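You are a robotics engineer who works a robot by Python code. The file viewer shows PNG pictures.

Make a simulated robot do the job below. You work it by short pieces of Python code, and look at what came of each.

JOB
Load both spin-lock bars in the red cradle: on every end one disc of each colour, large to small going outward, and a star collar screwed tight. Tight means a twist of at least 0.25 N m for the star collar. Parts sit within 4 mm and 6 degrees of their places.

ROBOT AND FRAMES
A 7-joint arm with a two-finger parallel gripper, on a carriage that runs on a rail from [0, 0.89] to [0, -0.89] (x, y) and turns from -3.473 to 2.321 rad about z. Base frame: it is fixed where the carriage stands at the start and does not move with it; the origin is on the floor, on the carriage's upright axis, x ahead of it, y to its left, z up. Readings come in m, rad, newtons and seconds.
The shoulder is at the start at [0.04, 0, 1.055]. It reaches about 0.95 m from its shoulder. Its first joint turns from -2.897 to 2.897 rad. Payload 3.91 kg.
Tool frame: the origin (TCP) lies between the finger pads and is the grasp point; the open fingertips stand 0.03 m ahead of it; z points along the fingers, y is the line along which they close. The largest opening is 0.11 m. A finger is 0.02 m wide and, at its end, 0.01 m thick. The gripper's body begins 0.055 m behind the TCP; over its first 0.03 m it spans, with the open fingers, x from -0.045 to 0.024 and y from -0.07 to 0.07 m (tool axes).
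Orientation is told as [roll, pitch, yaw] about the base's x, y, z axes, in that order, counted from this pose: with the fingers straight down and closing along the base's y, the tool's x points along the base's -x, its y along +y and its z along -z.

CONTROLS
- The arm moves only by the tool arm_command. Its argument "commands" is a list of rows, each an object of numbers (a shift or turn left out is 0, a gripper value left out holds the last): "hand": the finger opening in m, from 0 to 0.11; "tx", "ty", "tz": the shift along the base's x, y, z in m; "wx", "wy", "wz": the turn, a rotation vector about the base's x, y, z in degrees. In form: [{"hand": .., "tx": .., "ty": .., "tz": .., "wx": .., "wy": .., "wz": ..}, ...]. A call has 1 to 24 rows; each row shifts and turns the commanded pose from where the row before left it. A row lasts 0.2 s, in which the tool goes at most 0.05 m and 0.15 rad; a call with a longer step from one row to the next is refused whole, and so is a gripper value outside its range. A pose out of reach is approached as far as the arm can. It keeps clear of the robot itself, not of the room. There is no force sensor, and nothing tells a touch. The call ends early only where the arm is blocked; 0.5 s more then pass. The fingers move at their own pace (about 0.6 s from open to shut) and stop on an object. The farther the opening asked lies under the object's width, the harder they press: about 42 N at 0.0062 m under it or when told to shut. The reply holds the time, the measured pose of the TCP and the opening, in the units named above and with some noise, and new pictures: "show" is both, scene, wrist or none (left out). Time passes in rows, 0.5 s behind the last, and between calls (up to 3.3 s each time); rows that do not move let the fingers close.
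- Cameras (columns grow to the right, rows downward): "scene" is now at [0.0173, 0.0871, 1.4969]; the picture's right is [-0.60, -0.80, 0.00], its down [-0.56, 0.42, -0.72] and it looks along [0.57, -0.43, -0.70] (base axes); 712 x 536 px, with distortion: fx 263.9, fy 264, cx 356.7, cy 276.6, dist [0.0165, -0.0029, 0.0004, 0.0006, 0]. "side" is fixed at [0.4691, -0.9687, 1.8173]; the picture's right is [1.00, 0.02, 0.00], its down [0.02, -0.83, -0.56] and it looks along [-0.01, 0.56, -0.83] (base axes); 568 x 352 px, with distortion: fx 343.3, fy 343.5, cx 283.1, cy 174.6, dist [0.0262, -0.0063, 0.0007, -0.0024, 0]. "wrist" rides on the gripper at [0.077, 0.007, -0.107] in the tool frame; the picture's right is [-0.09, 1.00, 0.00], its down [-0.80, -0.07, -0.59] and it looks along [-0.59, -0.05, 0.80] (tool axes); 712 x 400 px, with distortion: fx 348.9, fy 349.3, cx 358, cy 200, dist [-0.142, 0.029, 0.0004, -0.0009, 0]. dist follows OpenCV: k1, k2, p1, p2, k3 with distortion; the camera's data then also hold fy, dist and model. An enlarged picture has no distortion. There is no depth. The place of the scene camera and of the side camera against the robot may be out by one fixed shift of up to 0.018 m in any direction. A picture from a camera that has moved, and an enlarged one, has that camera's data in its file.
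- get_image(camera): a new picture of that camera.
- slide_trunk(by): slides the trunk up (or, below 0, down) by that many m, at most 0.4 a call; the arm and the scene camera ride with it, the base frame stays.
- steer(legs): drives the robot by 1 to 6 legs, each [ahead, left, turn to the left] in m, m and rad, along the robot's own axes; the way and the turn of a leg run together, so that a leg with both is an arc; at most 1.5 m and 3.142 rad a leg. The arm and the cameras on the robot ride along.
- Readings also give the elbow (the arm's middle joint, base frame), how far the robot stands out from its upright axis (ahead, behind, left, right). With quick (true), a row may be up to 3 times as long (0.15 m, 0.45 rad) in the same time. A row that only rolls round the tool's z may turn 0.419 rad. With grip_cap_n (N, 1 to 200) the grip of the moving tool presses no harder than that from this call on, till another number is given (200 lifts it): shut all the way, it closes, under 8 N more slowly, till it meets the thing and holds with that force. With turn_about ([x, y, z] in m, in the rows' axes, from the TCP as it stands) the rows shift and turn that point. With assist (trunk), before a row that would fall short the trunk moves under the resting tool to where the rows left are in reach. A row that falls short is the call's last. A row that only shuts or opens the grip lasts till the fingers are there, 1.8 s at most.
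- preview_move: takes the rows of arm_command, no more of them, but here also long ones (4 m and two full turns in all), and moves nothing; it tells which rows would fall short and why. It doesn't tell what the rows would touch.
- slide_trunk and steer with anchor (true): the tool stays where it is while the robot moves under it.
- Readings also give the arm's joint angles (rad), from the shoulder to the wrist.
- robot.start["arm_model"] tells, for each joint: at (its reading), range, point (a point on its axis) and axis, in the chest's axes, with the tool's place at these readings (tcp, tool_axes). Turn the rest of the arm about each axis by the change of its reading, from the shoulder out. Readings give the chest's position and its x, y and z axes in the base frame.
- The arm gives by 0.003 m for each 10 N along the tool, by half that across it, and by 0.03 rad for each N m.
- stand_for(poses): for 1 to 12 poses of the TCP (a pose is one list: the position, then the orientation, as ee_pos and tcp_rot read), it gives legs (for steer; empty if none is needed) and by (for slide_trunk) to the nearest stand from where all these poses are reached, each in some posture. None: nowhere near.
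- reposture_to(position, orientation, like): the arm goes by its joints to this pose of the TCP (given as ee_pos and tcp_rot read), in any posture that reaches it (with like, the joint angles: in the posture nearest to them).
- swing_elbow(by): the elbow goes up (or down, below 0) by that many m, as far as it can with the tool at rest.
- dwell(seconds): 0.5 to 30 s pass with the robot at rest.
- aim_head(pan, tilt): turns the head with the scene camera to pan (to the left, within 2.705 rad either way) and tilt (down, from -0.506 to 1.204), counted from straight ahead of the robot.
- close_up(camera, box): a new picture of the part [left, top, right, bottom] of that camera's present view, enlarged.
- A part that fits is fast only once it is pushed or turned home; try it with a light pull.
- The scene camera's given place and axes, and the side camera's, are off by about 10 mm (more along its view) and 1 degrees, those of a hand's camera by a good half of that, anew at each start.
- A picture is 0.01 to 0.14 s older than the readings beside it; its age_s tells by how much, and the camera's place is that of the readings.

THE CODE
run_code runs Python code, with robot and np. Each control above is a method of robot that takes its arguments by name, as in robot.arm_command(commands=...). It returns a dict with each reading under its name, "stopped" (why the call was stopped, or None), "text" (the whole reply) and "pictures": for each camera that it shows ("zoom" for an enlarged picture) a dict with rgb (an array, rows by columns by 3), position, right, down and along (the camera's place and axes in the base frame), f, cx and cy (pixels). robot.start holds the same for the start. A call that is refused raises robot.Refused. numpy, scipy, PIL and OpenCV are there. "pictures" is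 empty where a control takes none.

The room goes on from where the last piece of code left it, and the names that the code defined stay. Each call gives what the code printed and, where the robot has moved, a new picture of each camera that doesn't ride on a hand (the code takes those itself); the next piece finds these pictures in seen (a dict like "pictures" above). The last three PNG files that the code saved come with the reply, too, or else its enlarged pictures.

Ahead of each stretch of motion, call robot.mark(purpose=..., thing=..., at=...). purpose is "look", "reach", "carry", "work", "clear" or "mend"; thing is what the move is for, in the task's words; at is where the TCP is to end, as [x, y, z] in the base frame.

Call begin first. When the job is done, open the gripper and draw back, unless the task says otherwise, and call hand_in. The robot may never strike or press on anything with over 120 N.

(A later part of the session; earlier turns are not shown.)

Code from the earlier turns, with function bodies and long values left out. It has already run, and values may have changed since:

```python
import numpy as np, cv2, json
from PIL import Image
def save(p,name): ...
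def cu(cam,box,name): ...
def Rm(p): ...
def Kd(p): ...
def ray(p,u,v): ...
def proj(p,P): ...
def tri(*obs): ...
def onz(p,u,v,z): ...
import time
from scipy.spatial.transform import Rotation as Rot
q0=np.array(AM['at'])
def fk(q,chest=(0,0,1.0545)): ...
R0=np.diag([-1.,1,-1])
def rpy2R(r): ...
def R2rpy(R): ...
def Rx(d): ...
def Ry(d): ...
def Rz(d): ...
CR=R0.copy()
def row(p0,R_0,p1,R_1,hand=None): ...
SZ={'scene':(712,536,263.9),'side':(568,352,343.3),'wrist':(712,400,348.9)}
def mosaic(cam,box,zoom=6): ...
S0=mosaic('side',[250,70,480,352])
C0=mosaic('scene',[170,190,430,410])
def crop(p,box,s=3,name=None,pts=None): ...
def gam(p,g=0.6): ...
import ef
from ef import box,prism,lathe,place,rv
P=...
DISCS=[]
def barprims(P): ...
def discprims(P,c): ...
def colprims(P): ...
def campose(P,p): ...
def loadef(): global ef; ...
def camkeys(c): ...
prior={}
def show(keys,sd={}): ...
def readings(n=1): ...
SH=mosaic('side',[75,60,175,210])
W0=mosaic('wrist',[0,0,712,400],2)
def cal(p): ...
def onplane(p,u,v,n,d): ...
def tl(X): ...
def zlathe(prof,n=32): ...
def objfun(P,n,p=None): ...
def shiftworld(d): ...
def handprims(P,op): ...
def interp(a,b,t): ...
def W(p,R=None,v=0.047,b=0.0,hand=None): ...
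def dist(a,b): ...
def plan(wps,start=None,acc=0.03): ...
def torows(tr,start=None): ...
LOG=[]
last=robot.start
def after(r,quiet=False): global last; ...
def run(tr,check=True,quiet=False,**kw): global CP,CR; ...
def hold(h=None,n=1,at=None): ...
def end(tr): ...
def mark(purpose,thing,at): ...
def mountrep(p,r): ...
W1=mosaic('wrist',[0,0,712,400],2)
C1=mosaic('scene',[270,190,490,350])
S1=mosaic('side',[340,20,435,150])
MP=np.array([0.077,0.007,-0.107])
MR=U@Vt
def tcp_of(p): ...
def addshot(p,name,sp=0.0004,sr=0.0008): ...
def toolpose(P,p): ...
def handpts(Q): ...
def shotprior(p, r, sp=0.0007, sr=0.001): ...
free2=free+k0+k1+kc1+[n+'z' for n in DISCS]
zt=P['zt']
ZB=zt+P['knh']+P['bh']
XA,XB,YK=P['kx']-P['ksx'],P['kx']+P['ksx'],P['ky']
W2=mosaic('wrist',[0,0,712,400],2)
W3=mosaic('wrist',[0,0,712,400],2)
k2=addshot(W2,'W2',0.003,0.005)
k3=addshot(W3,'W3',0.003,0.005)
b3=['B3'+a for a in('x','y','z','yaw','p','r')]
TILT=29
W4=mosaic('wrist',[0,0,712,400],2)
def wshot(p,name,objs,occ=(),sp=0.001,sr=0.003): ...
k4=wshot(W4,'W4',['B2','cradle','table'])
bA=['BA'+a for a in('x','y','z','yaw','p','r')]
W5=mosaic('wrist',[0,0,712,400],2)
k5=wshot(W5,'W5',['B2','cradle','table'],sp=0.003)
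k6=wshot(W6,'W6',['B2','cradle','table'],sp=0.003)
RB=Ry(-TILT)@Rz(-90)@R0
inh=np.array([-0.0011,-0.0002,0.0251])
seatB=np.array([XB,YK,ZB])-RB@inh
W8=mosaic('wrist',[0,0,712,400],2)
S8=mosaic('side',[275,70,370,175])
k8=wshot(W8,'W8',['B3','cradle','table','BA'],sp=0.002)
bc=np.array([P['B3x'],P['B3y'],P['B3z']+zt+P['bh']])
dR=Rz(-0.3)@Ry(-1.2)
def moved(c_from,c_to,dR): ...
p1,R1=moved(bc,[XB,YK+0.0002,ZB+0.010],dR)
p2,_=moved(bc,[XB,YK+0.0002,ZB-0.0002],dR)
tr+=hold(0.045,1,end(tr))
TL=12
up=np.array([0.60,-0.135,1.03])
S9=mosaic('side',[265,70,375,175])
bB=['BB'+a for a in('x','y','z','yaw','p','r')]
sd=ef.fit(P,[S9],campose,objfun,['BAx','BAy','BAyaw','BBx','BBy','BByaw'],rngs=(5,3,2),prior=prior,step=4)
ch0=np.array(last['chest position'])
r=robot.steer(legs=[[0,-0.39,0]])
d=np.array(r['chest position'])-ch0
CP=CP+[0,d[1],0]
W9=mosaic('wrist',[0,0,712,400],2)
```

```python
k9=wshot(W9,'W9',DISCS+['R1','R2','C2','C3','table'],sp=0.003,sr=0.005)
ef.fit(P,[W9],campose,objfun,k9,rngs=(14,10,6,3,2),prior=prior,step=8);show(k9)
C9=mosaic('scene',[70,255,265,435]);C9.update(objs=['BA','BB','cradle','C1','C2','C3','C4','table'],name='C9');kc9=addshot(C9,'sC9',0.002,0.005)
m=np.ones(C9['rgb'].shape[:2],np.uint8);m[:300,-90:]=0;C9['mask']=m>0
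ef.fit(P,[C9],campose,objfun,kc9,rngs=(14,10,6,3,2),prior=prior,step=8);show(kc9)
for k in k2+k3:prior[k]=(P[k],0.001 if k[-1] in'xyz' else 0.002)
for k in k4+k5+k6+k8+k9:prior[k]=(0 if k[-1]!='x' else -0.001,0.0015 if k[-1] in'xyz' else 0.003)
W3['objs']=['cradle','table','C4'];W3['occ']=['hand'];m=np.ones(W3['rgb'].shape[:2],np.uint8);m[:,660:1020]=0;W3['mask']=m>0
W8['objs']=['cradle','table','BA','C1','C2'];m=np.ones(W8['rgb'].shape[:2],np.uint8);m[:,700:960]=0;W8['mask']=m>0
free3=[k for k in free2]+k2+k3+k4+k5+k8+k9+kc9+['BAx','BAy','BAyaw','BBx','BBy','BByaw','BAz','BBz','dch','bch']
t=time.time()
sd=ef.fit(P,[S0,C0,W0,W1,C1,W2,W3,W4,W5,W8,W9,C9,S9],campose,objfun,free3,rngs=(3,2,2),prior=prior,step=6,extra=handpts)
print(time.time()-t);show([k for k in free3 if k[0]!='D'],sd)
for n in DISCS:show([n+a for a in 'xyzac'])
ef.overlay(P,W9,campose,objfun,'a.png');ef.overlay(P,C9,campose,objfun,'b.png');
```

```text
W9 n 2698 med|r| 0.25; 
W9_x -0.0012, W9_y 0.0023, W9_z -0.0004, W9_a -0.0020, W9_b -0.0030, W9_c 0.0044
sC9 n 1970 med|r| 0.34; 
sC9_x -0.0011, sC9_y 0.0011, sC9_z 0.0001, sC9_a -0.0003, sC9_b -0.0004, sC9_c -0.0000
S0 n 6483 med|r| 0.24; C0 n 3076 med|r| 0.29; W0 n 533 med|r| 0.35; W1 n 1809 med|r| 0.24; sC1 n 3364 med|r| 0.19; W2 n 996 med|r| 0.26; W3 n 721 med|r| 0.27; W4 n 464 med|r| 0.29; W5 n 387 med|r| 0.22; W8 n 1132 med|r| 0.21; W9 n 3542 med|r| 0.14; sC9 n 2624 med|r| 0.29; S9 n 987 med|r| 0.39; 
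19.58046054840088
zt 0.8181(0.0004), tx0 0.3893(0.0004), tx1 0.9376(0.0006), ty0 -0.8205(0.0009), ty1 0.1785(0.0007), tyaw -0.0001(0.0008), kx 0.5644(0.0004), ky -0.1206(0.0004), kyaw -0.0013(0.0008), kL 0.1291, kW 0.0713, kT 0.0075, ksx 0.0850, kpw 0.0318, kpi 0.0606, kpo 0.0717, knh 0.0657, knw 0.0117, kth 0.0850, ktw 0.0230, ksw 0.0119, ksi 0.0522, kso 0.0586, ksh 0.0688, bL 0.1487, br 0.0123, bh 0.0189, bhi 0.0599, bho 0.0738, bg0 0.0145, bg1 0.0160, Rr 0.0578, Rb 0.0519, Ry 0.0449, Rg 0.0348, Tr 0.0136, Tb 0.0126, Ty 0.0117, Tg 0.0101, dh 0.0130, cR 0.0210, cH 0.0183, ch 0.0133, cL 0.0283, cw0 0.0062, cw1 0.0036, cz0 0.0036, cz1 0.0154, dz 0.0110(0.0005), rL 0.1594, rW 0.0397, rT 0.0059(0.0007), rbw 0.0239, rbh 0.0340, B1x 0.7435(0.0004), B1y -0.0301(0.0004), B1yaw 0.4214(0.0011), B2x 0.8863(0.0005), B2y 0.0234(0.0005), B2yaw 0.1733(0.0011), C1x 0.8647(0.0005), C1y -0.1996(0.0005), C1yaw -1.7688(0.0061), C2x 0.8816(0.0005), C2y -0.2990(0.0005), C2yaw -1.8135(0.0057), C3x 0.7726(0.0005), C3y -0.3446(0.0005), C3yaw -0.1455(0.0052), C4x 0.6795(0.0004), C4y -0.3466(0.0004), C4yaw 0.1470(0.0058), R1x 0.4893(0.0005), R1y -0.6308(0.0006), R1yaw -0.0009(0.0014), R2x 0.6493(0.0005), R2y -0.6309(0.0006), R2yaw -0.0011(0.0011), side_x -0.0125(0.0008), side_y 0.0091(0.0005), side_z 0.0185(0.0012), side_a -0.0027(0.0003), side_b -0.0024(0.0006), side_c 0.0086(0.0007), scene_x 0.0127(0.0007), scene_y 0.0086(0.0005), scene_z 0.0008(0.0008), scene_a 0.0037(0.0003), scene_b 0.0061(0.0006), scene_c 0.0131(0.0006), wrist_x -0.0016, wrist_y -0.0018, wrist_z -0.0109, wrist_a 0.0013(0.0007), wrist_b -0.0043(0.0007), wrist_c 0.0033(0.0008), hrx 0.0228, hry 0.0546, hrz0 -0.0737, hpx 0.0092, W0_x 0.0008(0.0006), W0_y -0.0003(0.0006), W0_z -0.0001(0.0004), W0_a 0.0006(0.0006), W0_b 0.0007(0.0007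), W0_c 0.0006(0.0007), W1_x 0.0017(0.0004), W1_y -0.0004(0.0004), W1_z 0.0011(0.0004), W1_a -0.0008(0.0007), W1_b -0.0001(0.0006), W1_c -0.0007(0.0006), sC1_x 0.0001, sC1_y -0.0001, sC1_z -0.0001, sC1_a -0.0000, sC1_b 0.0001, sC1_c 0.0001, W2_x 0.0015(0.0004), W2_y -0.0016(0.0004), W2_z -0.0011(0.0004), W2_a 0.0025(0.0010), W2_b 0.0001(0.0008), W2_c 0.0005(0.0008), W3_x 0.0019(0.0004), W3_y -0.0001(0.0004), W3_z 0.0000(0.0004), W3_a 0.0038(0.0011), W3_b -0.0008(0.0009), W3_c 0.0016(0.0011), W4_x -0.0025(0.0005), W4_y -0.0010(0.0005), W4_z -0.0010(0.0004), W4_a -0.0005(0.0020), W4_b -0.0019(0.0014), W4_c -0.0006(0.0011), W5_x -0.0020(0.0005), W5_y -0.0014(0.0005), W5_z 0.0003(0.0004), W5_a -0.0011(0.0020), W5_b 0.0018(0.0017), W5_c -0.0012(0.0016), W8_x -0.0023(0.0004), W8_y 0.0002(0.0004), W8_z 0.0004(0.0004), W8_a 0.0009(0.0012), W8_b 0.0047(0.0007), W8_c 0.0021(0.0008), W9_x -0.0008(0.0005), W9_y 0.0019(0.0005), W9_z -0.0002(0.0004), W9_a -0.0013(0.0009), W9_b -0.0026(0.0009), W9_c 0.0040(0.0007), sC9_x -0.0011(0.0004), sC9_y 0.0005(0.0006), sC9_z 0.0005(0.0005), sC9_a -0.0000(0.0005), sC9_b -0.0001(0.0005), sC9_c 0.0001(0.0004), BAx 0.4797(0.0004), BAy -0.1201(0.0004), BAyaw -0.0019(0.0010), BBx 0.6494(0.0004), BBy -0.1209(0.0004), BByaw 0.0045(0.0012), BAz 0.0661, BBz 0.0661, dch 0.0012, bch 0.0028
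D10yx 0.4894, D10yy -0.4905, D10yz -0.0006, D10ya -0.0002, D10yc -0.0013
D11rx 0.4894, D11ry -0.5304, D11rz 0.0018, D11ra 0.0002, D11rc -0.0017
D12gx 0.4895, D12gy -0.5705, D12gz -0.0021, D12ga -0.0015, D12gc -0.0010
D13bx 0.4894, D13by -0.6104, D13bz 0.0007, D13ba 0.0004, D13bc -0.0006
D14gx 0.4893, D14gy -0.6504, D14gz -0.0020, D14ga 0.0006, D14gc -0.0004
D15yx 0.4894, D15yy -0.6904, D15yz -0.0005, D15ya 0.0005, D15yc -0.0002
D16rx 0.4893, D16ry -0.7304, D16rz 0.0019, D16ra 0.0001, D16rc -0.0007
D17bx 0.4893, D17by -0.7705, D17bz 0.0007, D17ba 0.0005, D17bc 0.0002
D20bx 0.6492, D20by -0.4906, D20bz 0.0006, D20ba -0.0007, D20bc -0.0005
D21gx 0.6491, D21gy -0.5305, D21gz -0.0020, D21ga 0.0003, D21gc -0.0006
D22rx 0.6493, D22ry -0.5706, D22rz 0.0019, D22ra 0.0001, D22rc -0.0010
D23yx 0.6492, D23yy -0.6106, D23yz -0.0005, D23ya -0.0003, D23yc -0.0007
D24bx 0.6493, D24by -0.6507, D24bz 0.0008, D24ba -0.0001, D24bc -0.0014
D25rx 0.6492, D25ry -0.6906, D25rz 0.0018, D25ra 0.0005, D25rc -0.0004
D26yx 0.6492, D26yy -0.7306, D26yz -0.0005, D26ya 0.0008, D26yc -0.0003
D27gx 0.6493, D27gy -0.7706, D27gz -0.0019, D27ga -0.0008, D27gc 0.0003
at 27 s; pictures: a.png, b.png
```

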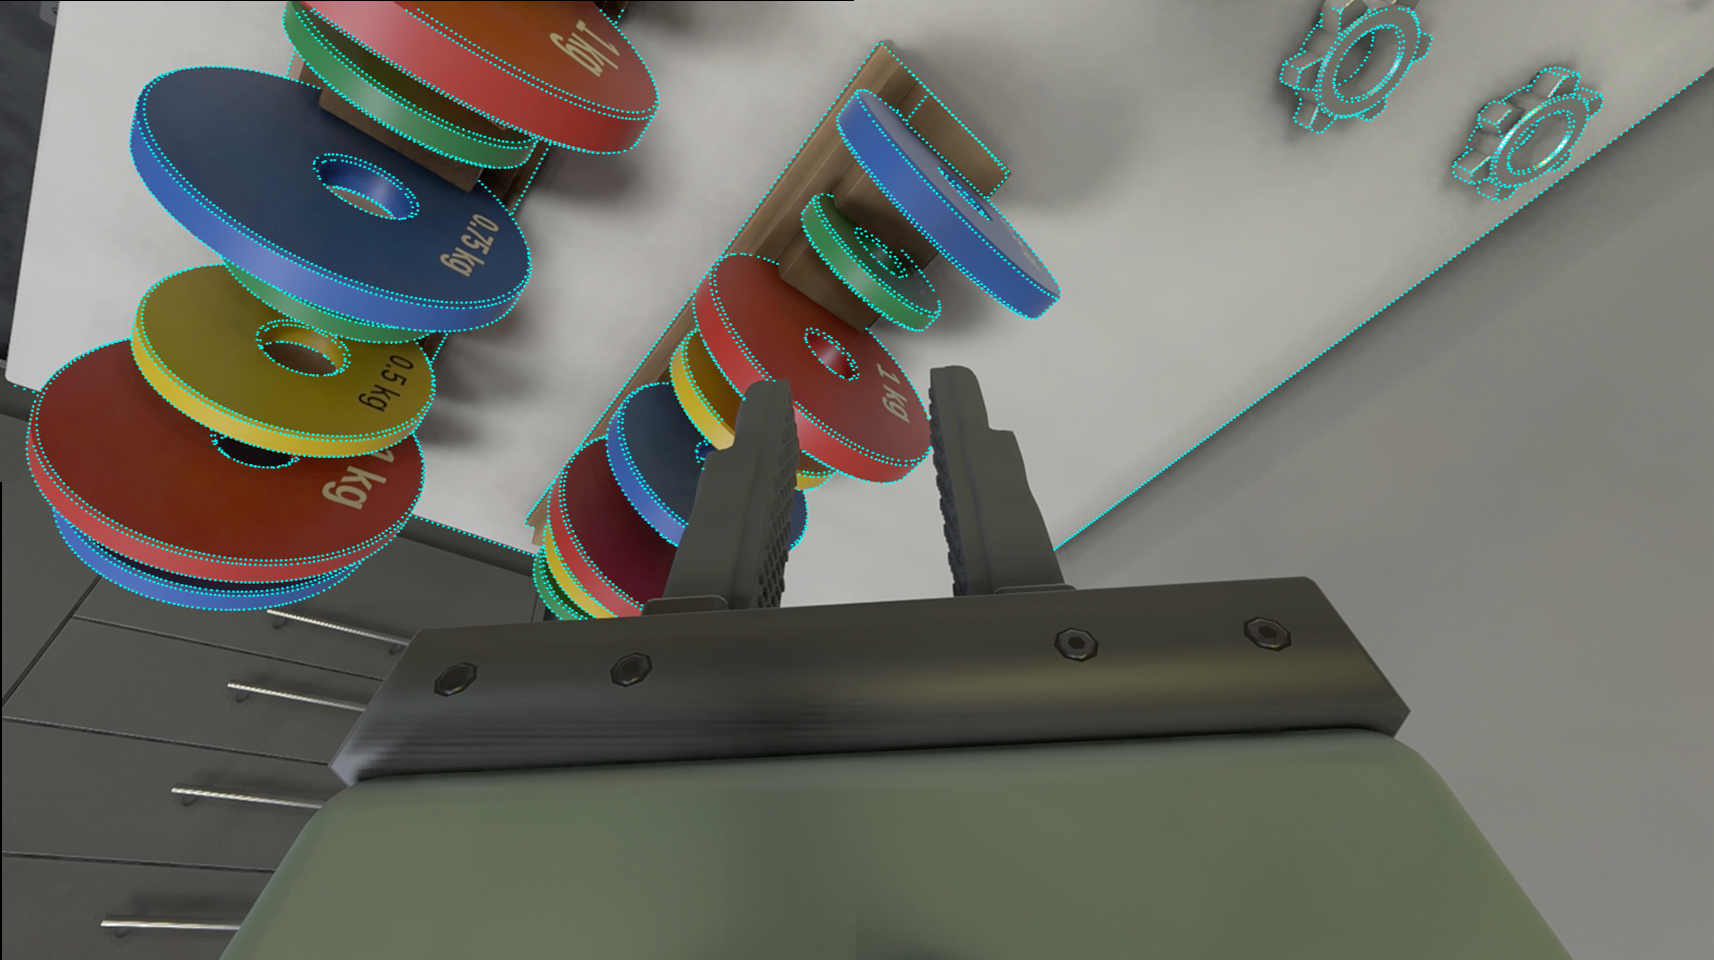

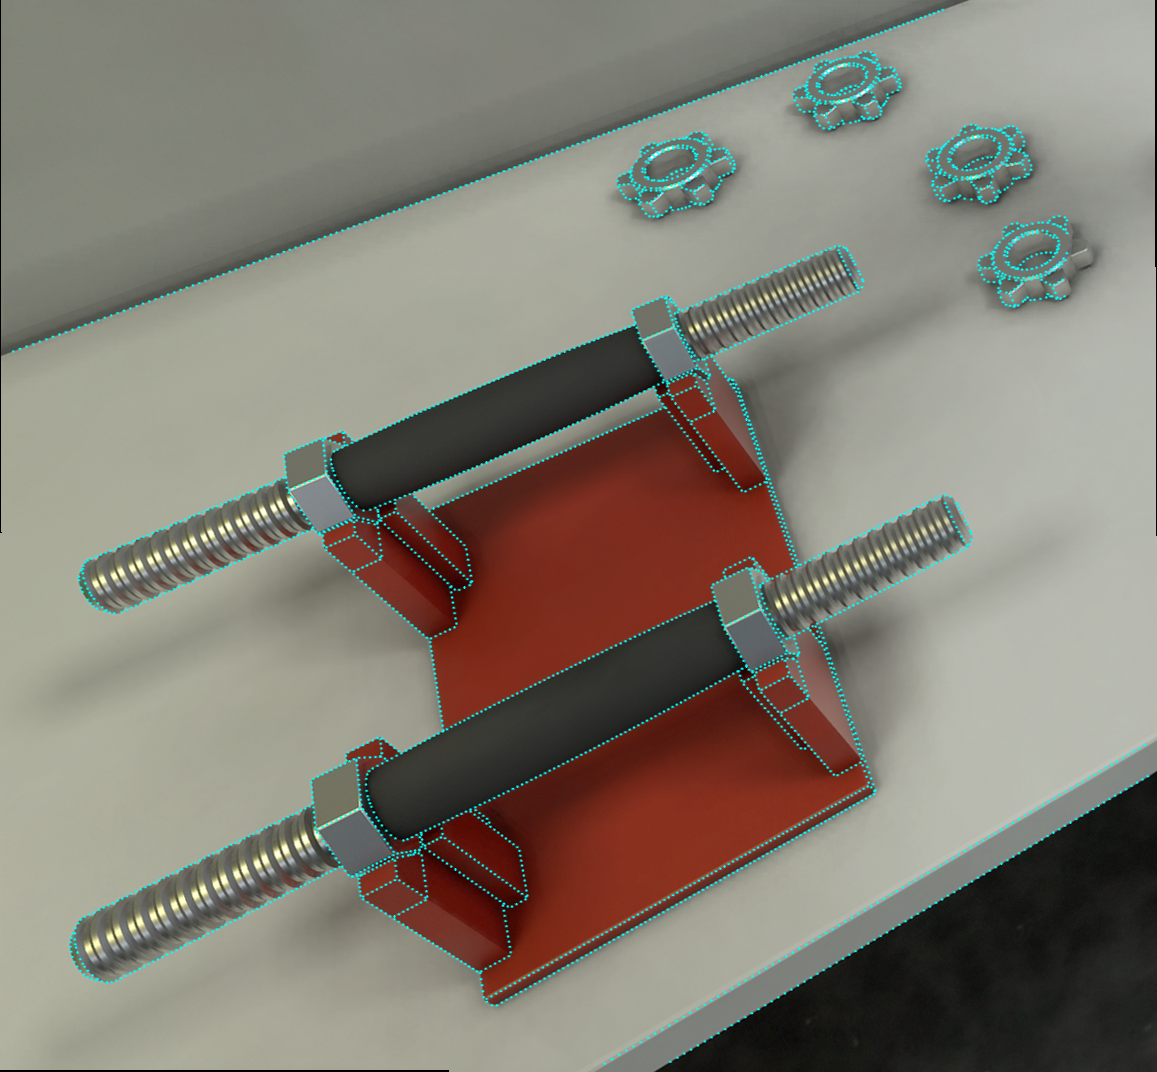

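```python
from scipy.spatial import ConvexHull
CP=CP+[0,0.0022,0];CR=Rz(np.degrees(0.0045))@CR
zt=P['zt']
def capsule(a,b,ra,rb):
    a,b=np.array(a),np.array(b);L=np.linalg.norm(b-a);d=(b-a)/L
    pr=[(ra*np.cos(t),ra*np.sin(t)) for t in(-1.3,-0.9,-0.45,0)]+[(rb*np.cos(t),L+rb*np.sin(t)) for t in(0,0.45,0.9,1.3)]
    R=Rot.align_vectors([d],[[0,1,0]])[0].as_matrix();return place([lathe(pr,16)+('none',)],a,R)[0]
def handprims(P,op):
    o=[box(-0.023,0.023,-0.0548,0.0548,-0.074,-0.055),box(-0.024,0.024,-0.056,0.056,-0.107,-0.074),box(-0.046,-0.024,-0.0165,0.0165,-0.106,-0.071),
       zlathe([(0.036,-0.137),(0.036,-0.107)],16),zlathe([(0.032,-0.137),(0.043,-0.17),(0.046,-0.195)],16),
       zlathe([(0.047*np.cos(a),-0.205+0.047*np.sin(a)) for a in np.linspace(-1.4,1.4,9)],16)]
    for s in(-1,1):
        h=op/2;Y=lambda a,b:sorted([s*(h+a),s*(h+b)])
        o+=[box(-0.01,0.01,*Y(0,0.01),0.011,0.03),box(-0.0103,0.0103,*Y(0,0.014),-0.042,0.011),box(-0.0135,0.0135,*Y(-0.001,0.015),-0.055,-0.042)]
    return [(a[0],a[1],'none') for a in o]
def camprims():
    c=MP+MR.T@np.array([P['wrist_x'],P['wrist_y'],P['wrist_z']])
    o=place([box(-0.016,0.016,-0.013,0.013,-0.028,0.002)],c,MR.T)+[box(0.03,0.08,0.0,0.014,-0.137,-0.123),box(0.03,0.088,0.002,0.012,-0.155,-0.135)]
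    return [(a[0],a[1],'none') for a in o]
def armprims(q,chest,heading=0):
    p=fk(q,(0,0,0))[2]@Rz(np.degrees(heading)).T+np.array(chest)
    return [capsule(p[1]-[0,0,0.12],p[1],0.075,0.07),capsule(p[1],p[3],0.068,0.063),capsule(p[3],p[5],0.06,0.049)]
_objfun1=objfun
def objfun(P,n,p=None):
    if n=='arm':return p['arm']
    if n=='hand':
        o=handprims(P,p['op'])+([] if p['cam']=='wrist' else camprims());return place(o,*toolpose(P,p))
    return _objfun1(P,n,p)
def armnow():return armprims(np.array(last['joint angles']),last['chest position'],last['chest axes'][0][1])
def vis(prims):return [(a[0],a[1],'sil') for a in prims]
S1.update(objs=['X'],custom={'X':lambda P,p:vis(place(handprims(P,0.06)+camprims(),*toolpose(P,p))+armprims(LOG[0]['q'],LOG[0]['chest']))})
ef.overlay(P,S1,campose,objfun,'a.png',s=2,g=0.5,box=[0,0,450,560]);
SH.update(objs=['X'],custom={'X':lambda P,p:vis(place(handprims(P,0.11)+camprims(),*toolpose(P,p))+armprims(q0,(0,0,1.0545)))})
ef.overlay(P,SH,campose,objfun,'b.png',s=1.5,g=0.45);
def surf(prims,ds=0.006):
    out=[]
    for pr in prims:
        V=pr[0];_,ed,tr=ef.topo(pr[1]);out.append(V)
        e=np.vstack([tr[:,[0,1]],tr[:,[1,2]],tr[:,[0,2]]]);e=np.unique(np.sort(e,1),axis=0)
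        for a,b in e:
            k=int(np.linalg.norm(V[a]-V[b])/ds)
            if k>0:t=(np.arange(k)+1)[:,None]/(k+1);out.append(V[a]*(1-t)+V[b]*t)
    X=np.vstack(out);_,i=np.unique(np.round(X/(ds/3)),axis=0,return_index=True);return X[i]
def hulls(prims):
    o=[]
    for pr in prims:
        e=np.unique(ConvexHull(pr[0]).equations.round(6),axis=0);o.append((e,pr[0].min(0),pr[0].max(0)))
    return o
def sdist(X,hs,far=0.03):
    best=far
    for e,lo,hi in hs:
        m=np.all((X>lo-far)&(X<hi+far),1)
        if m.any():
            Y=X[m];d=(Y@e[:,:3].T+e[:,3]).max(1);db=np.linalg.norm(np.maximum(0,np.maximum(lo-Y,Y-hi)),axis=1)
            best=min(best,np.where(d>0,np.maximum(d,db),d).min())
    return best
WORLD=['table','cradle','BA','BB','R1','R2','C1','C2','C3','C4']+DISCS
EXTRA={'wall':[box(0.95,1.2,-1.5,1.5,0,2)]}
_HP={}
def clear(tr,held=None,skip=(),op=None,show_=0.012,sub=2):
    "held: prims in the tool frame"
    hs={n:hulls(objfun(P,n)) for n in WORLD if n not in skip};hs.update({n:hulls(v) for n,v in EXTRA.items()})
    op=last['opening'] if op is None else op;Xh=surf(held) if held else None;res={};prev=(CP,CR)
    for i,(p,R,h) in enumerate(tr):
        if h is not None and h>0.005:op=h
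        k=round(op,3)
        if k not in _HP:_HP[k]=surf(handprims(P,k)+camprims())
        for s in range(1,sub+1):
            t,S=interp(prev,(p,R),s/sub)
            for tag,X in(('hand',_HP[k]),('held',Xh)):
                if X is None:continue
                Y=X@S.T+t;lo,hi=Y.min(0)-0.03,Y.max(0)+0.03
                for n,h_ in hs.items():
                    h_=[a for a in h_ if np.all(a[2]>lo) and np.all(a[1]<hi)]
                    if not h_:continue
                    d=sdist(Y,h_)
                    if d<res.get((tag,n),(1,))[0]:res[(tag,n)]=(d,i)
        prev=(p,R)
    out={k:v for k,v in res.items() if v[0]<show_}
    print('rows',len(tr),'clear:',', '.join('%s-%s %.1f@%d'%(k[0],k[1],v[0]*1000,v[1]) for k,v in sorted(out.items(),key=lambda a:a[1][0])))
    return min([v[0] for v in res.values()]+[1])
for u,v in[((36,552),(853,0)),]:pass
print('tray',tri((C0,25,547),(S0,850,5)),tri((C0,68,542),(S0,907,85)))
```

```text
tray (array([0.8939, 0.2086, 0.8658]), [0.005112814440689274, 0.005112814440689428]) (array([0.949 , 0.194 , 0.8129]), [0.0006039376207264299, 0.0006039376207263912])
at 27 s; pictures: a.png, b.png
```

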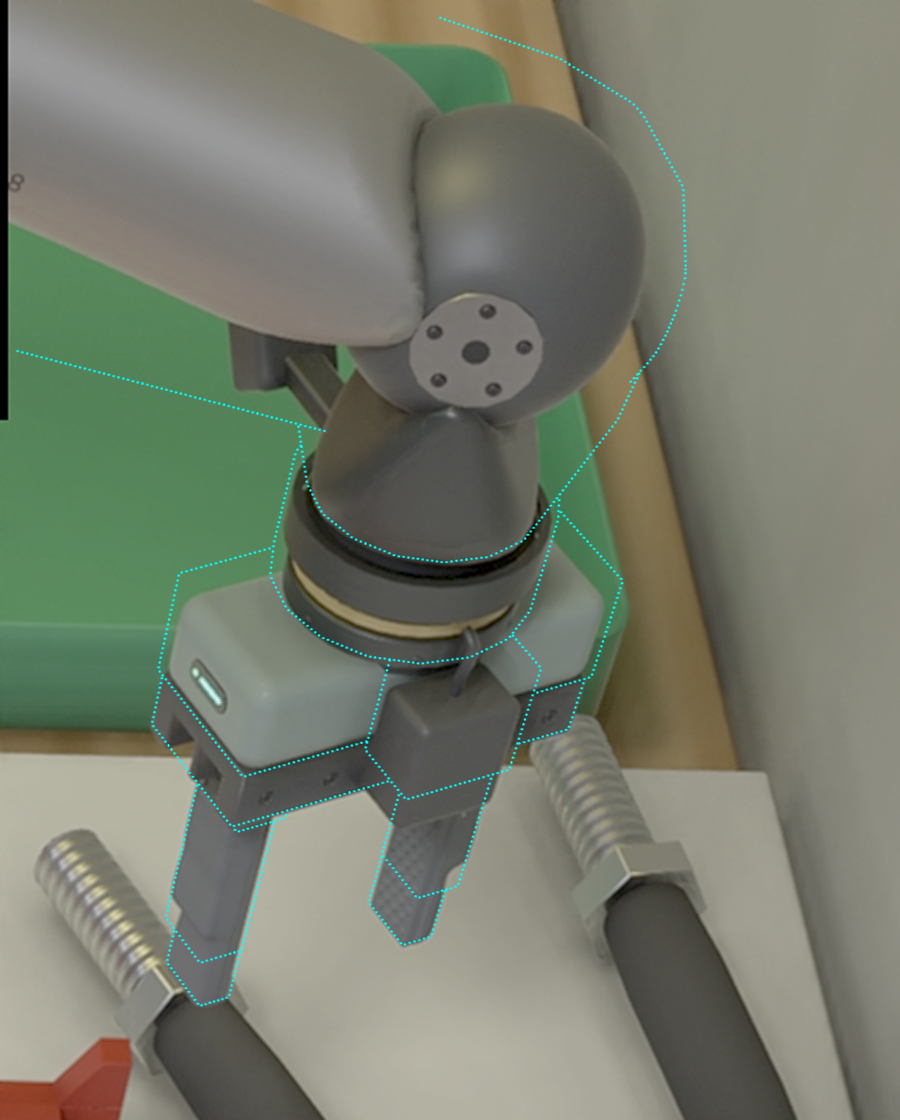

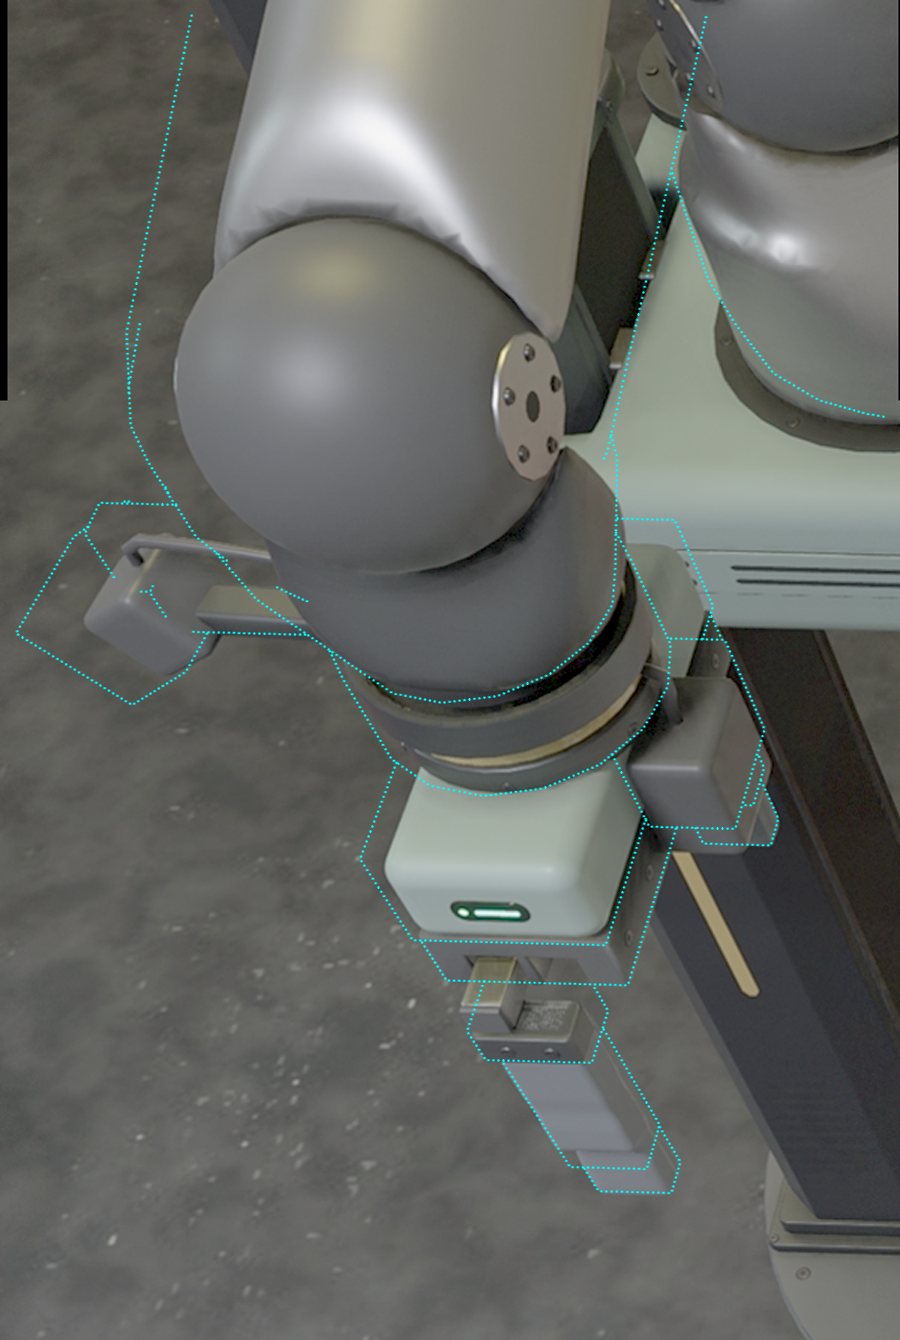

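```python
def handprims(P,op):
    o=[box(-0.023,0.023,-0.0548,0.0548,-0.074,-0.055),box(-0.024,0.024,-0.0555,0.0555,-0.105,-0.074),box(-0.046,-0.024,-0.0165,0.0165,-0.102,-0.059),
       zlathe([(0.036,-0.137),(0.036,-0.105)],16),zlathe([(0.032,-0.137),(0.038,-0.17),(0.038,-0.195)],16),
       zlathe([(0.039*np.cos(a),-0.205+0.039*np.sin(a)) for a in np.linspace(-1.4,1.4,9)],16)]
    for s in(-1,1):
        h=op/2;Y=lambda a,b:sorted([s*(h+a),s*(h+b)])
        o+=[box(-0.01,0.01,*Y(0,0.01),0.011,0.03),box(-0.0103,0.0103,*Y(0,0.014),-0.042,0.011),box(-0.0135,0.0135,*Y(-0.001,0.015),-0.055,-0.042)]
    return [(a[0],a[1],'none') for a in o]
def armprims(q,chest,heading=0):
    p=fk(q,(0,0,0))[2]@Rz(np.degrees(heading)).T+np.array(chest)
    return [capsule(p[1]-[0,0,0.12],p[1],0.07,0.065),capsule(p[1],p[3],0.064,0.058),capsule(p[3],p[5],0.054,0.041)]
_HP={}
def dcen(n):return np.array([P[n+'x'],P[n+'y'],P['zt']+P['dz']+P['R'+n[3]]+P[n+'z']])
def dset(n,c,a=0.,cz=0.):P.update({n+'x':c[0],n+'y':c[1],n+'z':c[2]-(P['zt']+P['dz']+P['R'+n[3]]),n+'a':a,n+'c':cz})
def baraxis(b):
    R=rv([0,0,P[b+'yaw']])@rv([P[b+'p'],0,0]);return np.array([P[b+'x'],P[b+'y'],P['zt']+P['bh']+P[b+'z']]),R[:,1]
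def onbar(b,s,d):c,a=baraxis(b);return c+s*d*a
BIAS=np.array([-0.001,0.,0.])   # true - commanded
HELD={}
def heldprims(n):return place(discprims(P,n[3]),HELD['c'],HELD['R'])
def tcp_for(c,R):return np.array(c)-R@HELD['c']-BIAS
def pick_red(n,tilt,pre=[]):
    R=Ry(-tilt)@R0;c=dcen(n);g=c+[0,0,0.043]-R[:,2]*0.015
    HELD.update(n=n,c=R.T@(c-g),R=R.T);g=g-BIAS
    tr=plan(pre+[W(g+[0,0,0.062],R,b=0.025,hand=0.026),W(g,v=0.022)]);tr+=hold(None,1,end(tr))
    return tr,g
def carry_tr(n,b,s,R,zc,gap=0.005,mid=[]):
    c=dcen(n);e=onbar(b,s,P['bL']+gap+P['T'+n[3]]/2)
    far=e+[0,s*0.012,0]
    w=[W(tcp_for(c+[0,0,0.03],CR),v=0.02,b=0.005),W(tcp_for([c[0],c[1],zc],CR),b=0.035)]+mid+[W(tcp_for([far[0],far[1],zc if s>0 else zc-0.02],R),R,b=0.05 if s<0 else 0.035),W(tcp_for(far+[0,0,0.008],R),v=0.035,b=0.008),W(tcp_for(e,R),v=0.012)]
    return plan(w),tcp_for(e,R)
n='D22r';tr,g=pick_red(n,12);clear(tr)
mark('reach','red disc',g);r=run(tr+hold(0.0,1,end(tr)))
tr,e=carry_tr(n,'BB',1,CR,1.01);clear(tr,heldprims(n),skip=[n])
print(robot.preview_move(commands=torows(tr[:24]))['text'])
Wg=robot.get_image(camera='wrist')['pictures']['wrist'];save(Wg,'a.png')
```

```text
rows 10 clear: hand-D22r 6.2@7, hand-D23y 11.1@8
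t 29.8 cmd [ 0.6471 -0.5706  0.9465] err mm [-0.1 -0.3  1. ] mrad [ 2.  -1.6 -0.6] open 0.0136 q [ 0.23  0.71 -0.13  1.47  0.21  0.78 -0.45] 
rows 21 clear: held-R2 0.5@0, held-BB 6.3@20
every row is in reach
at 30 s; pictures: scene, side, a.png
```

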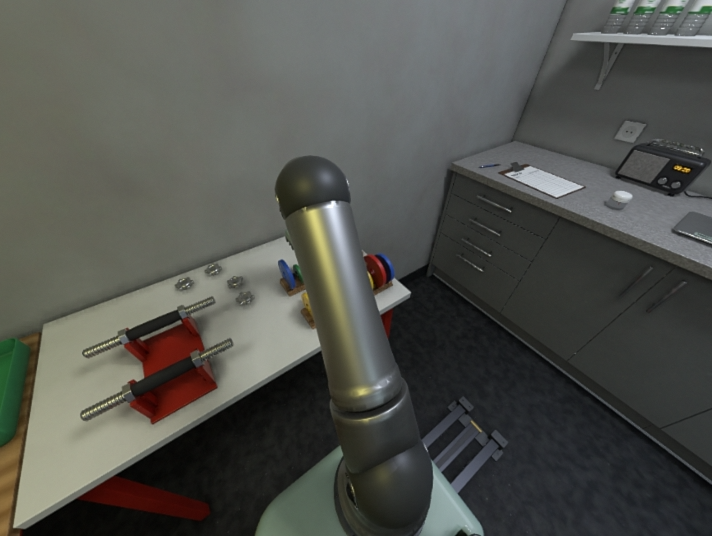

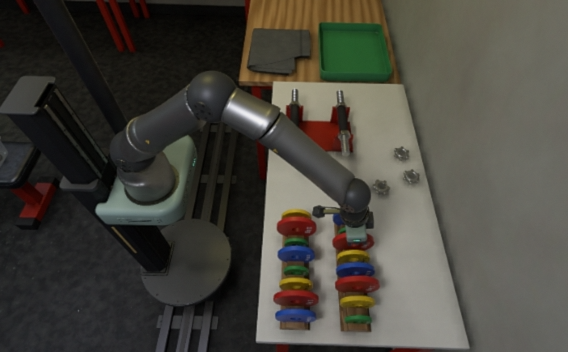

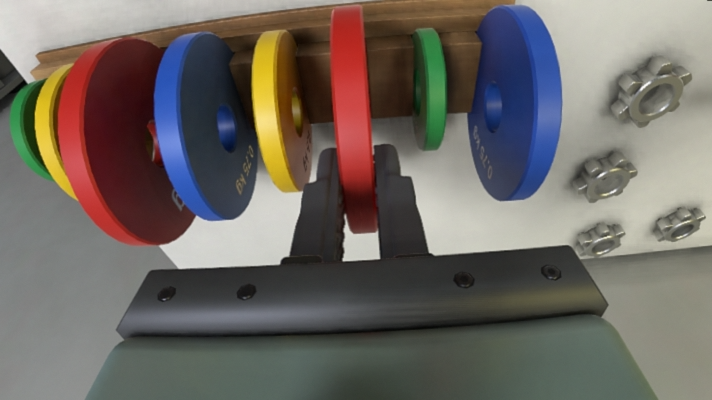

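```python
NS=[10]
def wlook(objs,free=[],occ=[],rngs=(12,8,4,2.5,2),others=[],sp=0.002,sr=0.005,zoom=2,step=6,pic=None,verbose=True):
    p=pic or mosaic('wrist',[0,0,712,400],zoom);NS[0]+=1;k=wshot(p,'W%d'%NS[0],objs,occ,sp,sr)
    for i,a in enumerate('xyz'):P[k[i]]=BIAS[i];prior[k[i]]=(BIAS[i],sp)
    ks=[]
    for o in others:
        o.update(tcp=p['tcp'],hw=p,op=p['op'],arm=armnow())
        if o['cam']=='scene':
            NS[0]+=1;kk=addshot(o,'sC%d'%NS[0],0.001,0.0007);ks+=kk
            for a,b in zip(kk,kc9):P[a]=P[b];prior[a]=(P[b],prior[a][1])
    sd=ef.fit(P,[p]+others,campose,objfun,k+list(free)+ks,rngs=rngs,prior=prior,step=step,verbose=verbose)
    t,R=toolpose(P,p);p['err']=t-CP;p['sd']=sd
    if verbose:print('tool err mm',((t-CP)*1000).round(1),'mrad',(Rot.from_matrix(R@CR.T).as_rotvec()*1000).round(1))
    return p,t,R
def dkeys(n):
    for a in'xyz':prior[n+a]=(P[n+a],0.003)
    for a in'ac':prior[n+a]=(P[n+a],0.03)
    return [n+a for a in'xyzac']
def dR_(n):return rv([P[n+'a'],0,P[n+'c']])
def inrack():return [d for d in DISCS if P[d+'y']<-0.45]
def upd_held(n,t,R):
    c=R.T@(dcen(n)-t);ax=R.T@dR_(n)[:,1];print('in hand',(c*1000).round(1),'change',((c-HELD['c'])*1000).round(1),'axis',ax)
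    HELD['c']=c;HELD['R']=R.T@dR_(n)
def held_to_world(n):
    c=CP+BIAS+CR@HELD['c'];ax=(CR@HELD['R'])[:,1];dset(n,c,ax[2],-ax[0])
p,t,R=wlook(inrack()+['R1','R2','C1','C2','C3','C4'],dkeys(n));upd_held(n,t,R)
tr,e=carry_tr(n,'BB',1,CR,1.01)
mark('carry','red disc',tcp_for(onbar('BB',1,P['bho']+P['Tr']/2),CR));r=run(tr)
def region(cam,pts,m=6):
    p=robot.get_image(camera=cam)['pictures'][cam];p['cam']=cam;uv=ef.pj(p,*campose(P,p),np.array(pts));W_,H_,_=SZ[cam]
    b=[max(0,uv[:,0].min()-m),max(0,uv[:,1].min()-m),min(W_,uv[:,0].max()+m),min(H_,uv[:,1].max()+m)]
    if b[2]-b[0]<5 or b[3]-b[1]<5:return None
    return mosaic(cam,b)
def endviews(n,b,s,objs,cams=('side','scene'),ext=0.17):
    c=onbar(b,s,0.05);e=onbar(b,s,ext);pts=[q+d for q in(c,e) for d in np.vstack([np.eye(3)[[0,2]],-np.eye(3)[[0,2]]])*0.06];o=[]
    for cam in cams:
        p=region(cam,pts,2)
        if p is not None:p.update(objs=list(objs),occ=['hand','arm'],name=cam);o.append(p)
    return o
def loaded():return [d for d in DISCS if P[d+'y']>-0.45]
def bkeys(b):
    for a,s_ in(('x',0.0004),('y',0.001),('yaw',0.004)):prior[b+a]=(P[b+a],s_)
    return [b+'x',b+'y',b+'yaw']
def sheet(ps,name='a.png',h=620):
    ims=[]
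    for p in ps:
        s=h/p['rgb'].shape[0];ims.append(ef.overlay(P,p,campose,objfun,None,s=s)[:h-2])
    if len(ims)>1 and sum(i.shape[1] for i in ims)>1900:
        w=max(ims[0].shape[1],sum(i.shape[1] for i in ims[1:]));pad=lambda a:np.pad(a,((0,0),(0,w-a.shape[1]),(0,0)))
        im=np.vstack([pad(ims[0]),pad(np.hstack(ims[1:]))])
    else:im=np.hstack(ims)
    Image.fromarray(im).save(name)
def measure_pre(n,b,s,cams=('side','scene')):
    held_to_world(n);objs=['cradle','BA','BB']+loaded()
    ov=endviews(n,b,s,objs,cams)
    p,t,R=wlook(objs+['table'],dkeys(n)+bkeys(b),others=ov);upd_held(n,t,R)
    c,a=baraxis(b);d=dcen(n)-c;al=d@a;e=d-al*a
    print('disc off axis mm',(e*1000).round(2),'along',round(al*s,4),'tilt mrad',(np.cross(dR_(n)[:,1],a)*1000).round(1),'sd',{k[-1]:round(p['sd'][k]*1000,2) for k in dkeys(n)});show([b+'x',b+'y',b+'yaw'])
    sheet([p]+ov);return p,t,R
p,t,R=measure_pre(n,'BB',1)
```

```text
W11 n 3578 med|r| 0.22; 
tool err mm [-1.3 -0.5  0.2] mrad [ 2.7  2.2 -1. ]
in hand [ 8.6 -0.2 58.1] change [-0.3 -0.2  1. ] axis [-0.0002  1.     -0.0017]
t 34.5 cmd [0.646  0.0398 0.9618] err mm [-2.2  0.2 -0.1] mrad [-1.  -4.6 -0.2] open 0.0136 q [-0.7   1.05 -0.14  0.76 -0.01  1.16  0.65] 
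W12 n 1583 med|r| 0.16; side n 427 med|r| 0.32; sC13 n 1 med|r| 0.00; 
tool err mm [-3.  -0.9 -0.8] mrad [-1.5 -3.7  0.4]
in hand [ 8.2 -0.1 57.6] change [-0.4  0.  -0.5] axis [ 0.0008  1.     -0.0008]
disc off axis mm [-1.41 -0.01 -0.28] along 0.1594 tilt mrad [0.8 0.  3.4] sd {'x': np.float64(0.15), 'y': np.float64(0.19), 'z': np.float64(0.2), 'a': np.float64(2.8), 'c': np.float64(2.65)}
BBx 0.6493, BBy -0.1207, BByaw 0.0048
at 35 s; pictures: scene, side, a.png
```

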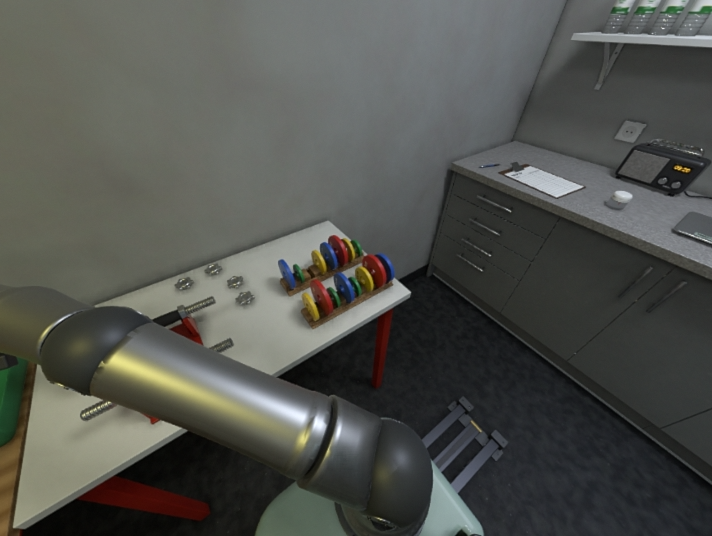

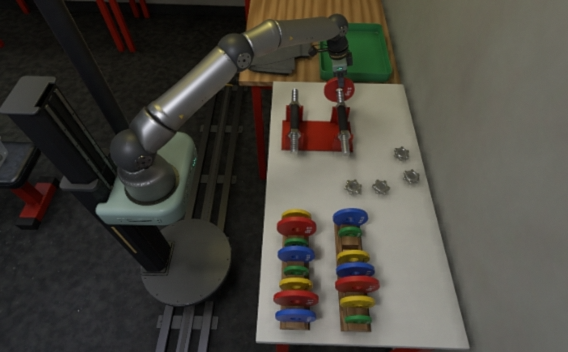

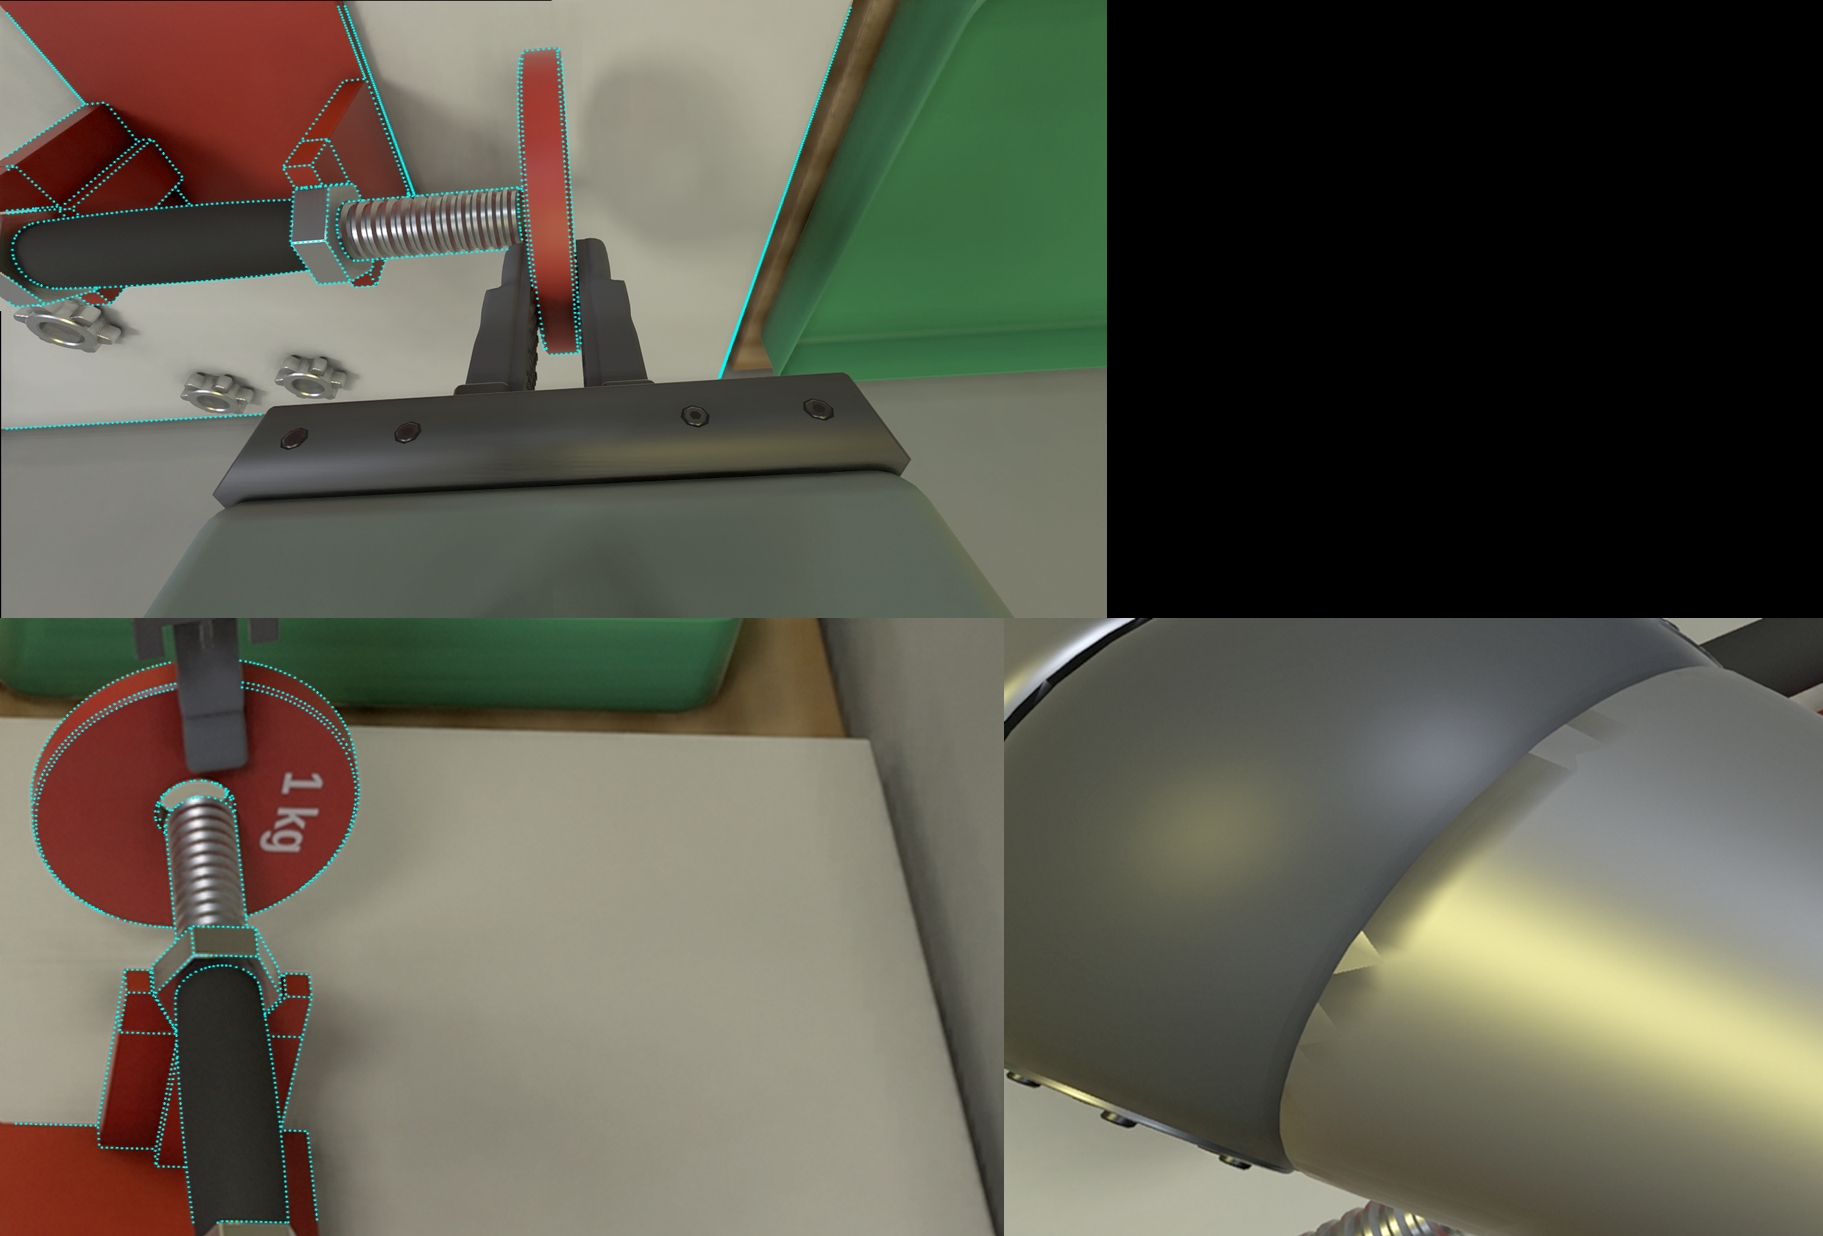

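```python
def ins_pose(n,b,s,d,dz=0.,align=True):
    "commanded pose that puts the held disc's centre at d along the bar, from the last measurement"
    c,a=baraxis(b);w=np.cross(dR_(n)[:,1],a) if align else np.zeros(3)
    dR=rv(w*0.7);return onbar(b,s,d)+[0,0,dz]+dR@(CP-dcen(n)),dR@CR
T=P['Tr'];p1,R1=ins_pose(n,'BB',1,P['bL']+T/2+0.001);p2,_=ins_pose(n,'BB',1,P['bL']+T/2-0.02)
tr=plan([W(p1,R1,v=0.003,b=0.0005),W(p2,v=0.006)]);print(len(tr))
BIAS_=BIAS.copy();r=run(tr)
BIAS=np.array([-0.0025,-0.0005,-0.0005]);p,t,R=measure_pre(n,'BB',1,cams=('side',))
```

```text
5
t 36.5 cmd [0.6475 0.0159 0.9621] err mm [-0.6 -1.8 -1.4] mrad [-4.5 -3.6 -4.2] open 0.0136 q [-0.68  1.   -0.14  0.86 -0.01  1.11  0.62] 
W14 n 1670 med|r| 0.17; side n 405 med|r| 0.32; 
tool err mm [-1.7 -1.9 -0.7] mrad [-2.  -2.6 -1.8]
in hand [ 8.4 -0.1 57.5] change [ 0.1 -0.  -0.1] axis [ 0.0006  1.     -0.0004]
disc off axis mm [0.8  0.   0.24] along 0.1347 tilt mrad [1.2 0.  2.4] sd {'x': np.float64(0.14), 'y': np.float64(0.2), 'z': np.float64(0.2), 'a': np.float64(2.99), 'c': np.float64(2.74)}
BBx 0.6495, BBy -0.1208, BByaw 0.0036
at 37 s; pictures: scene, side, a.png
```

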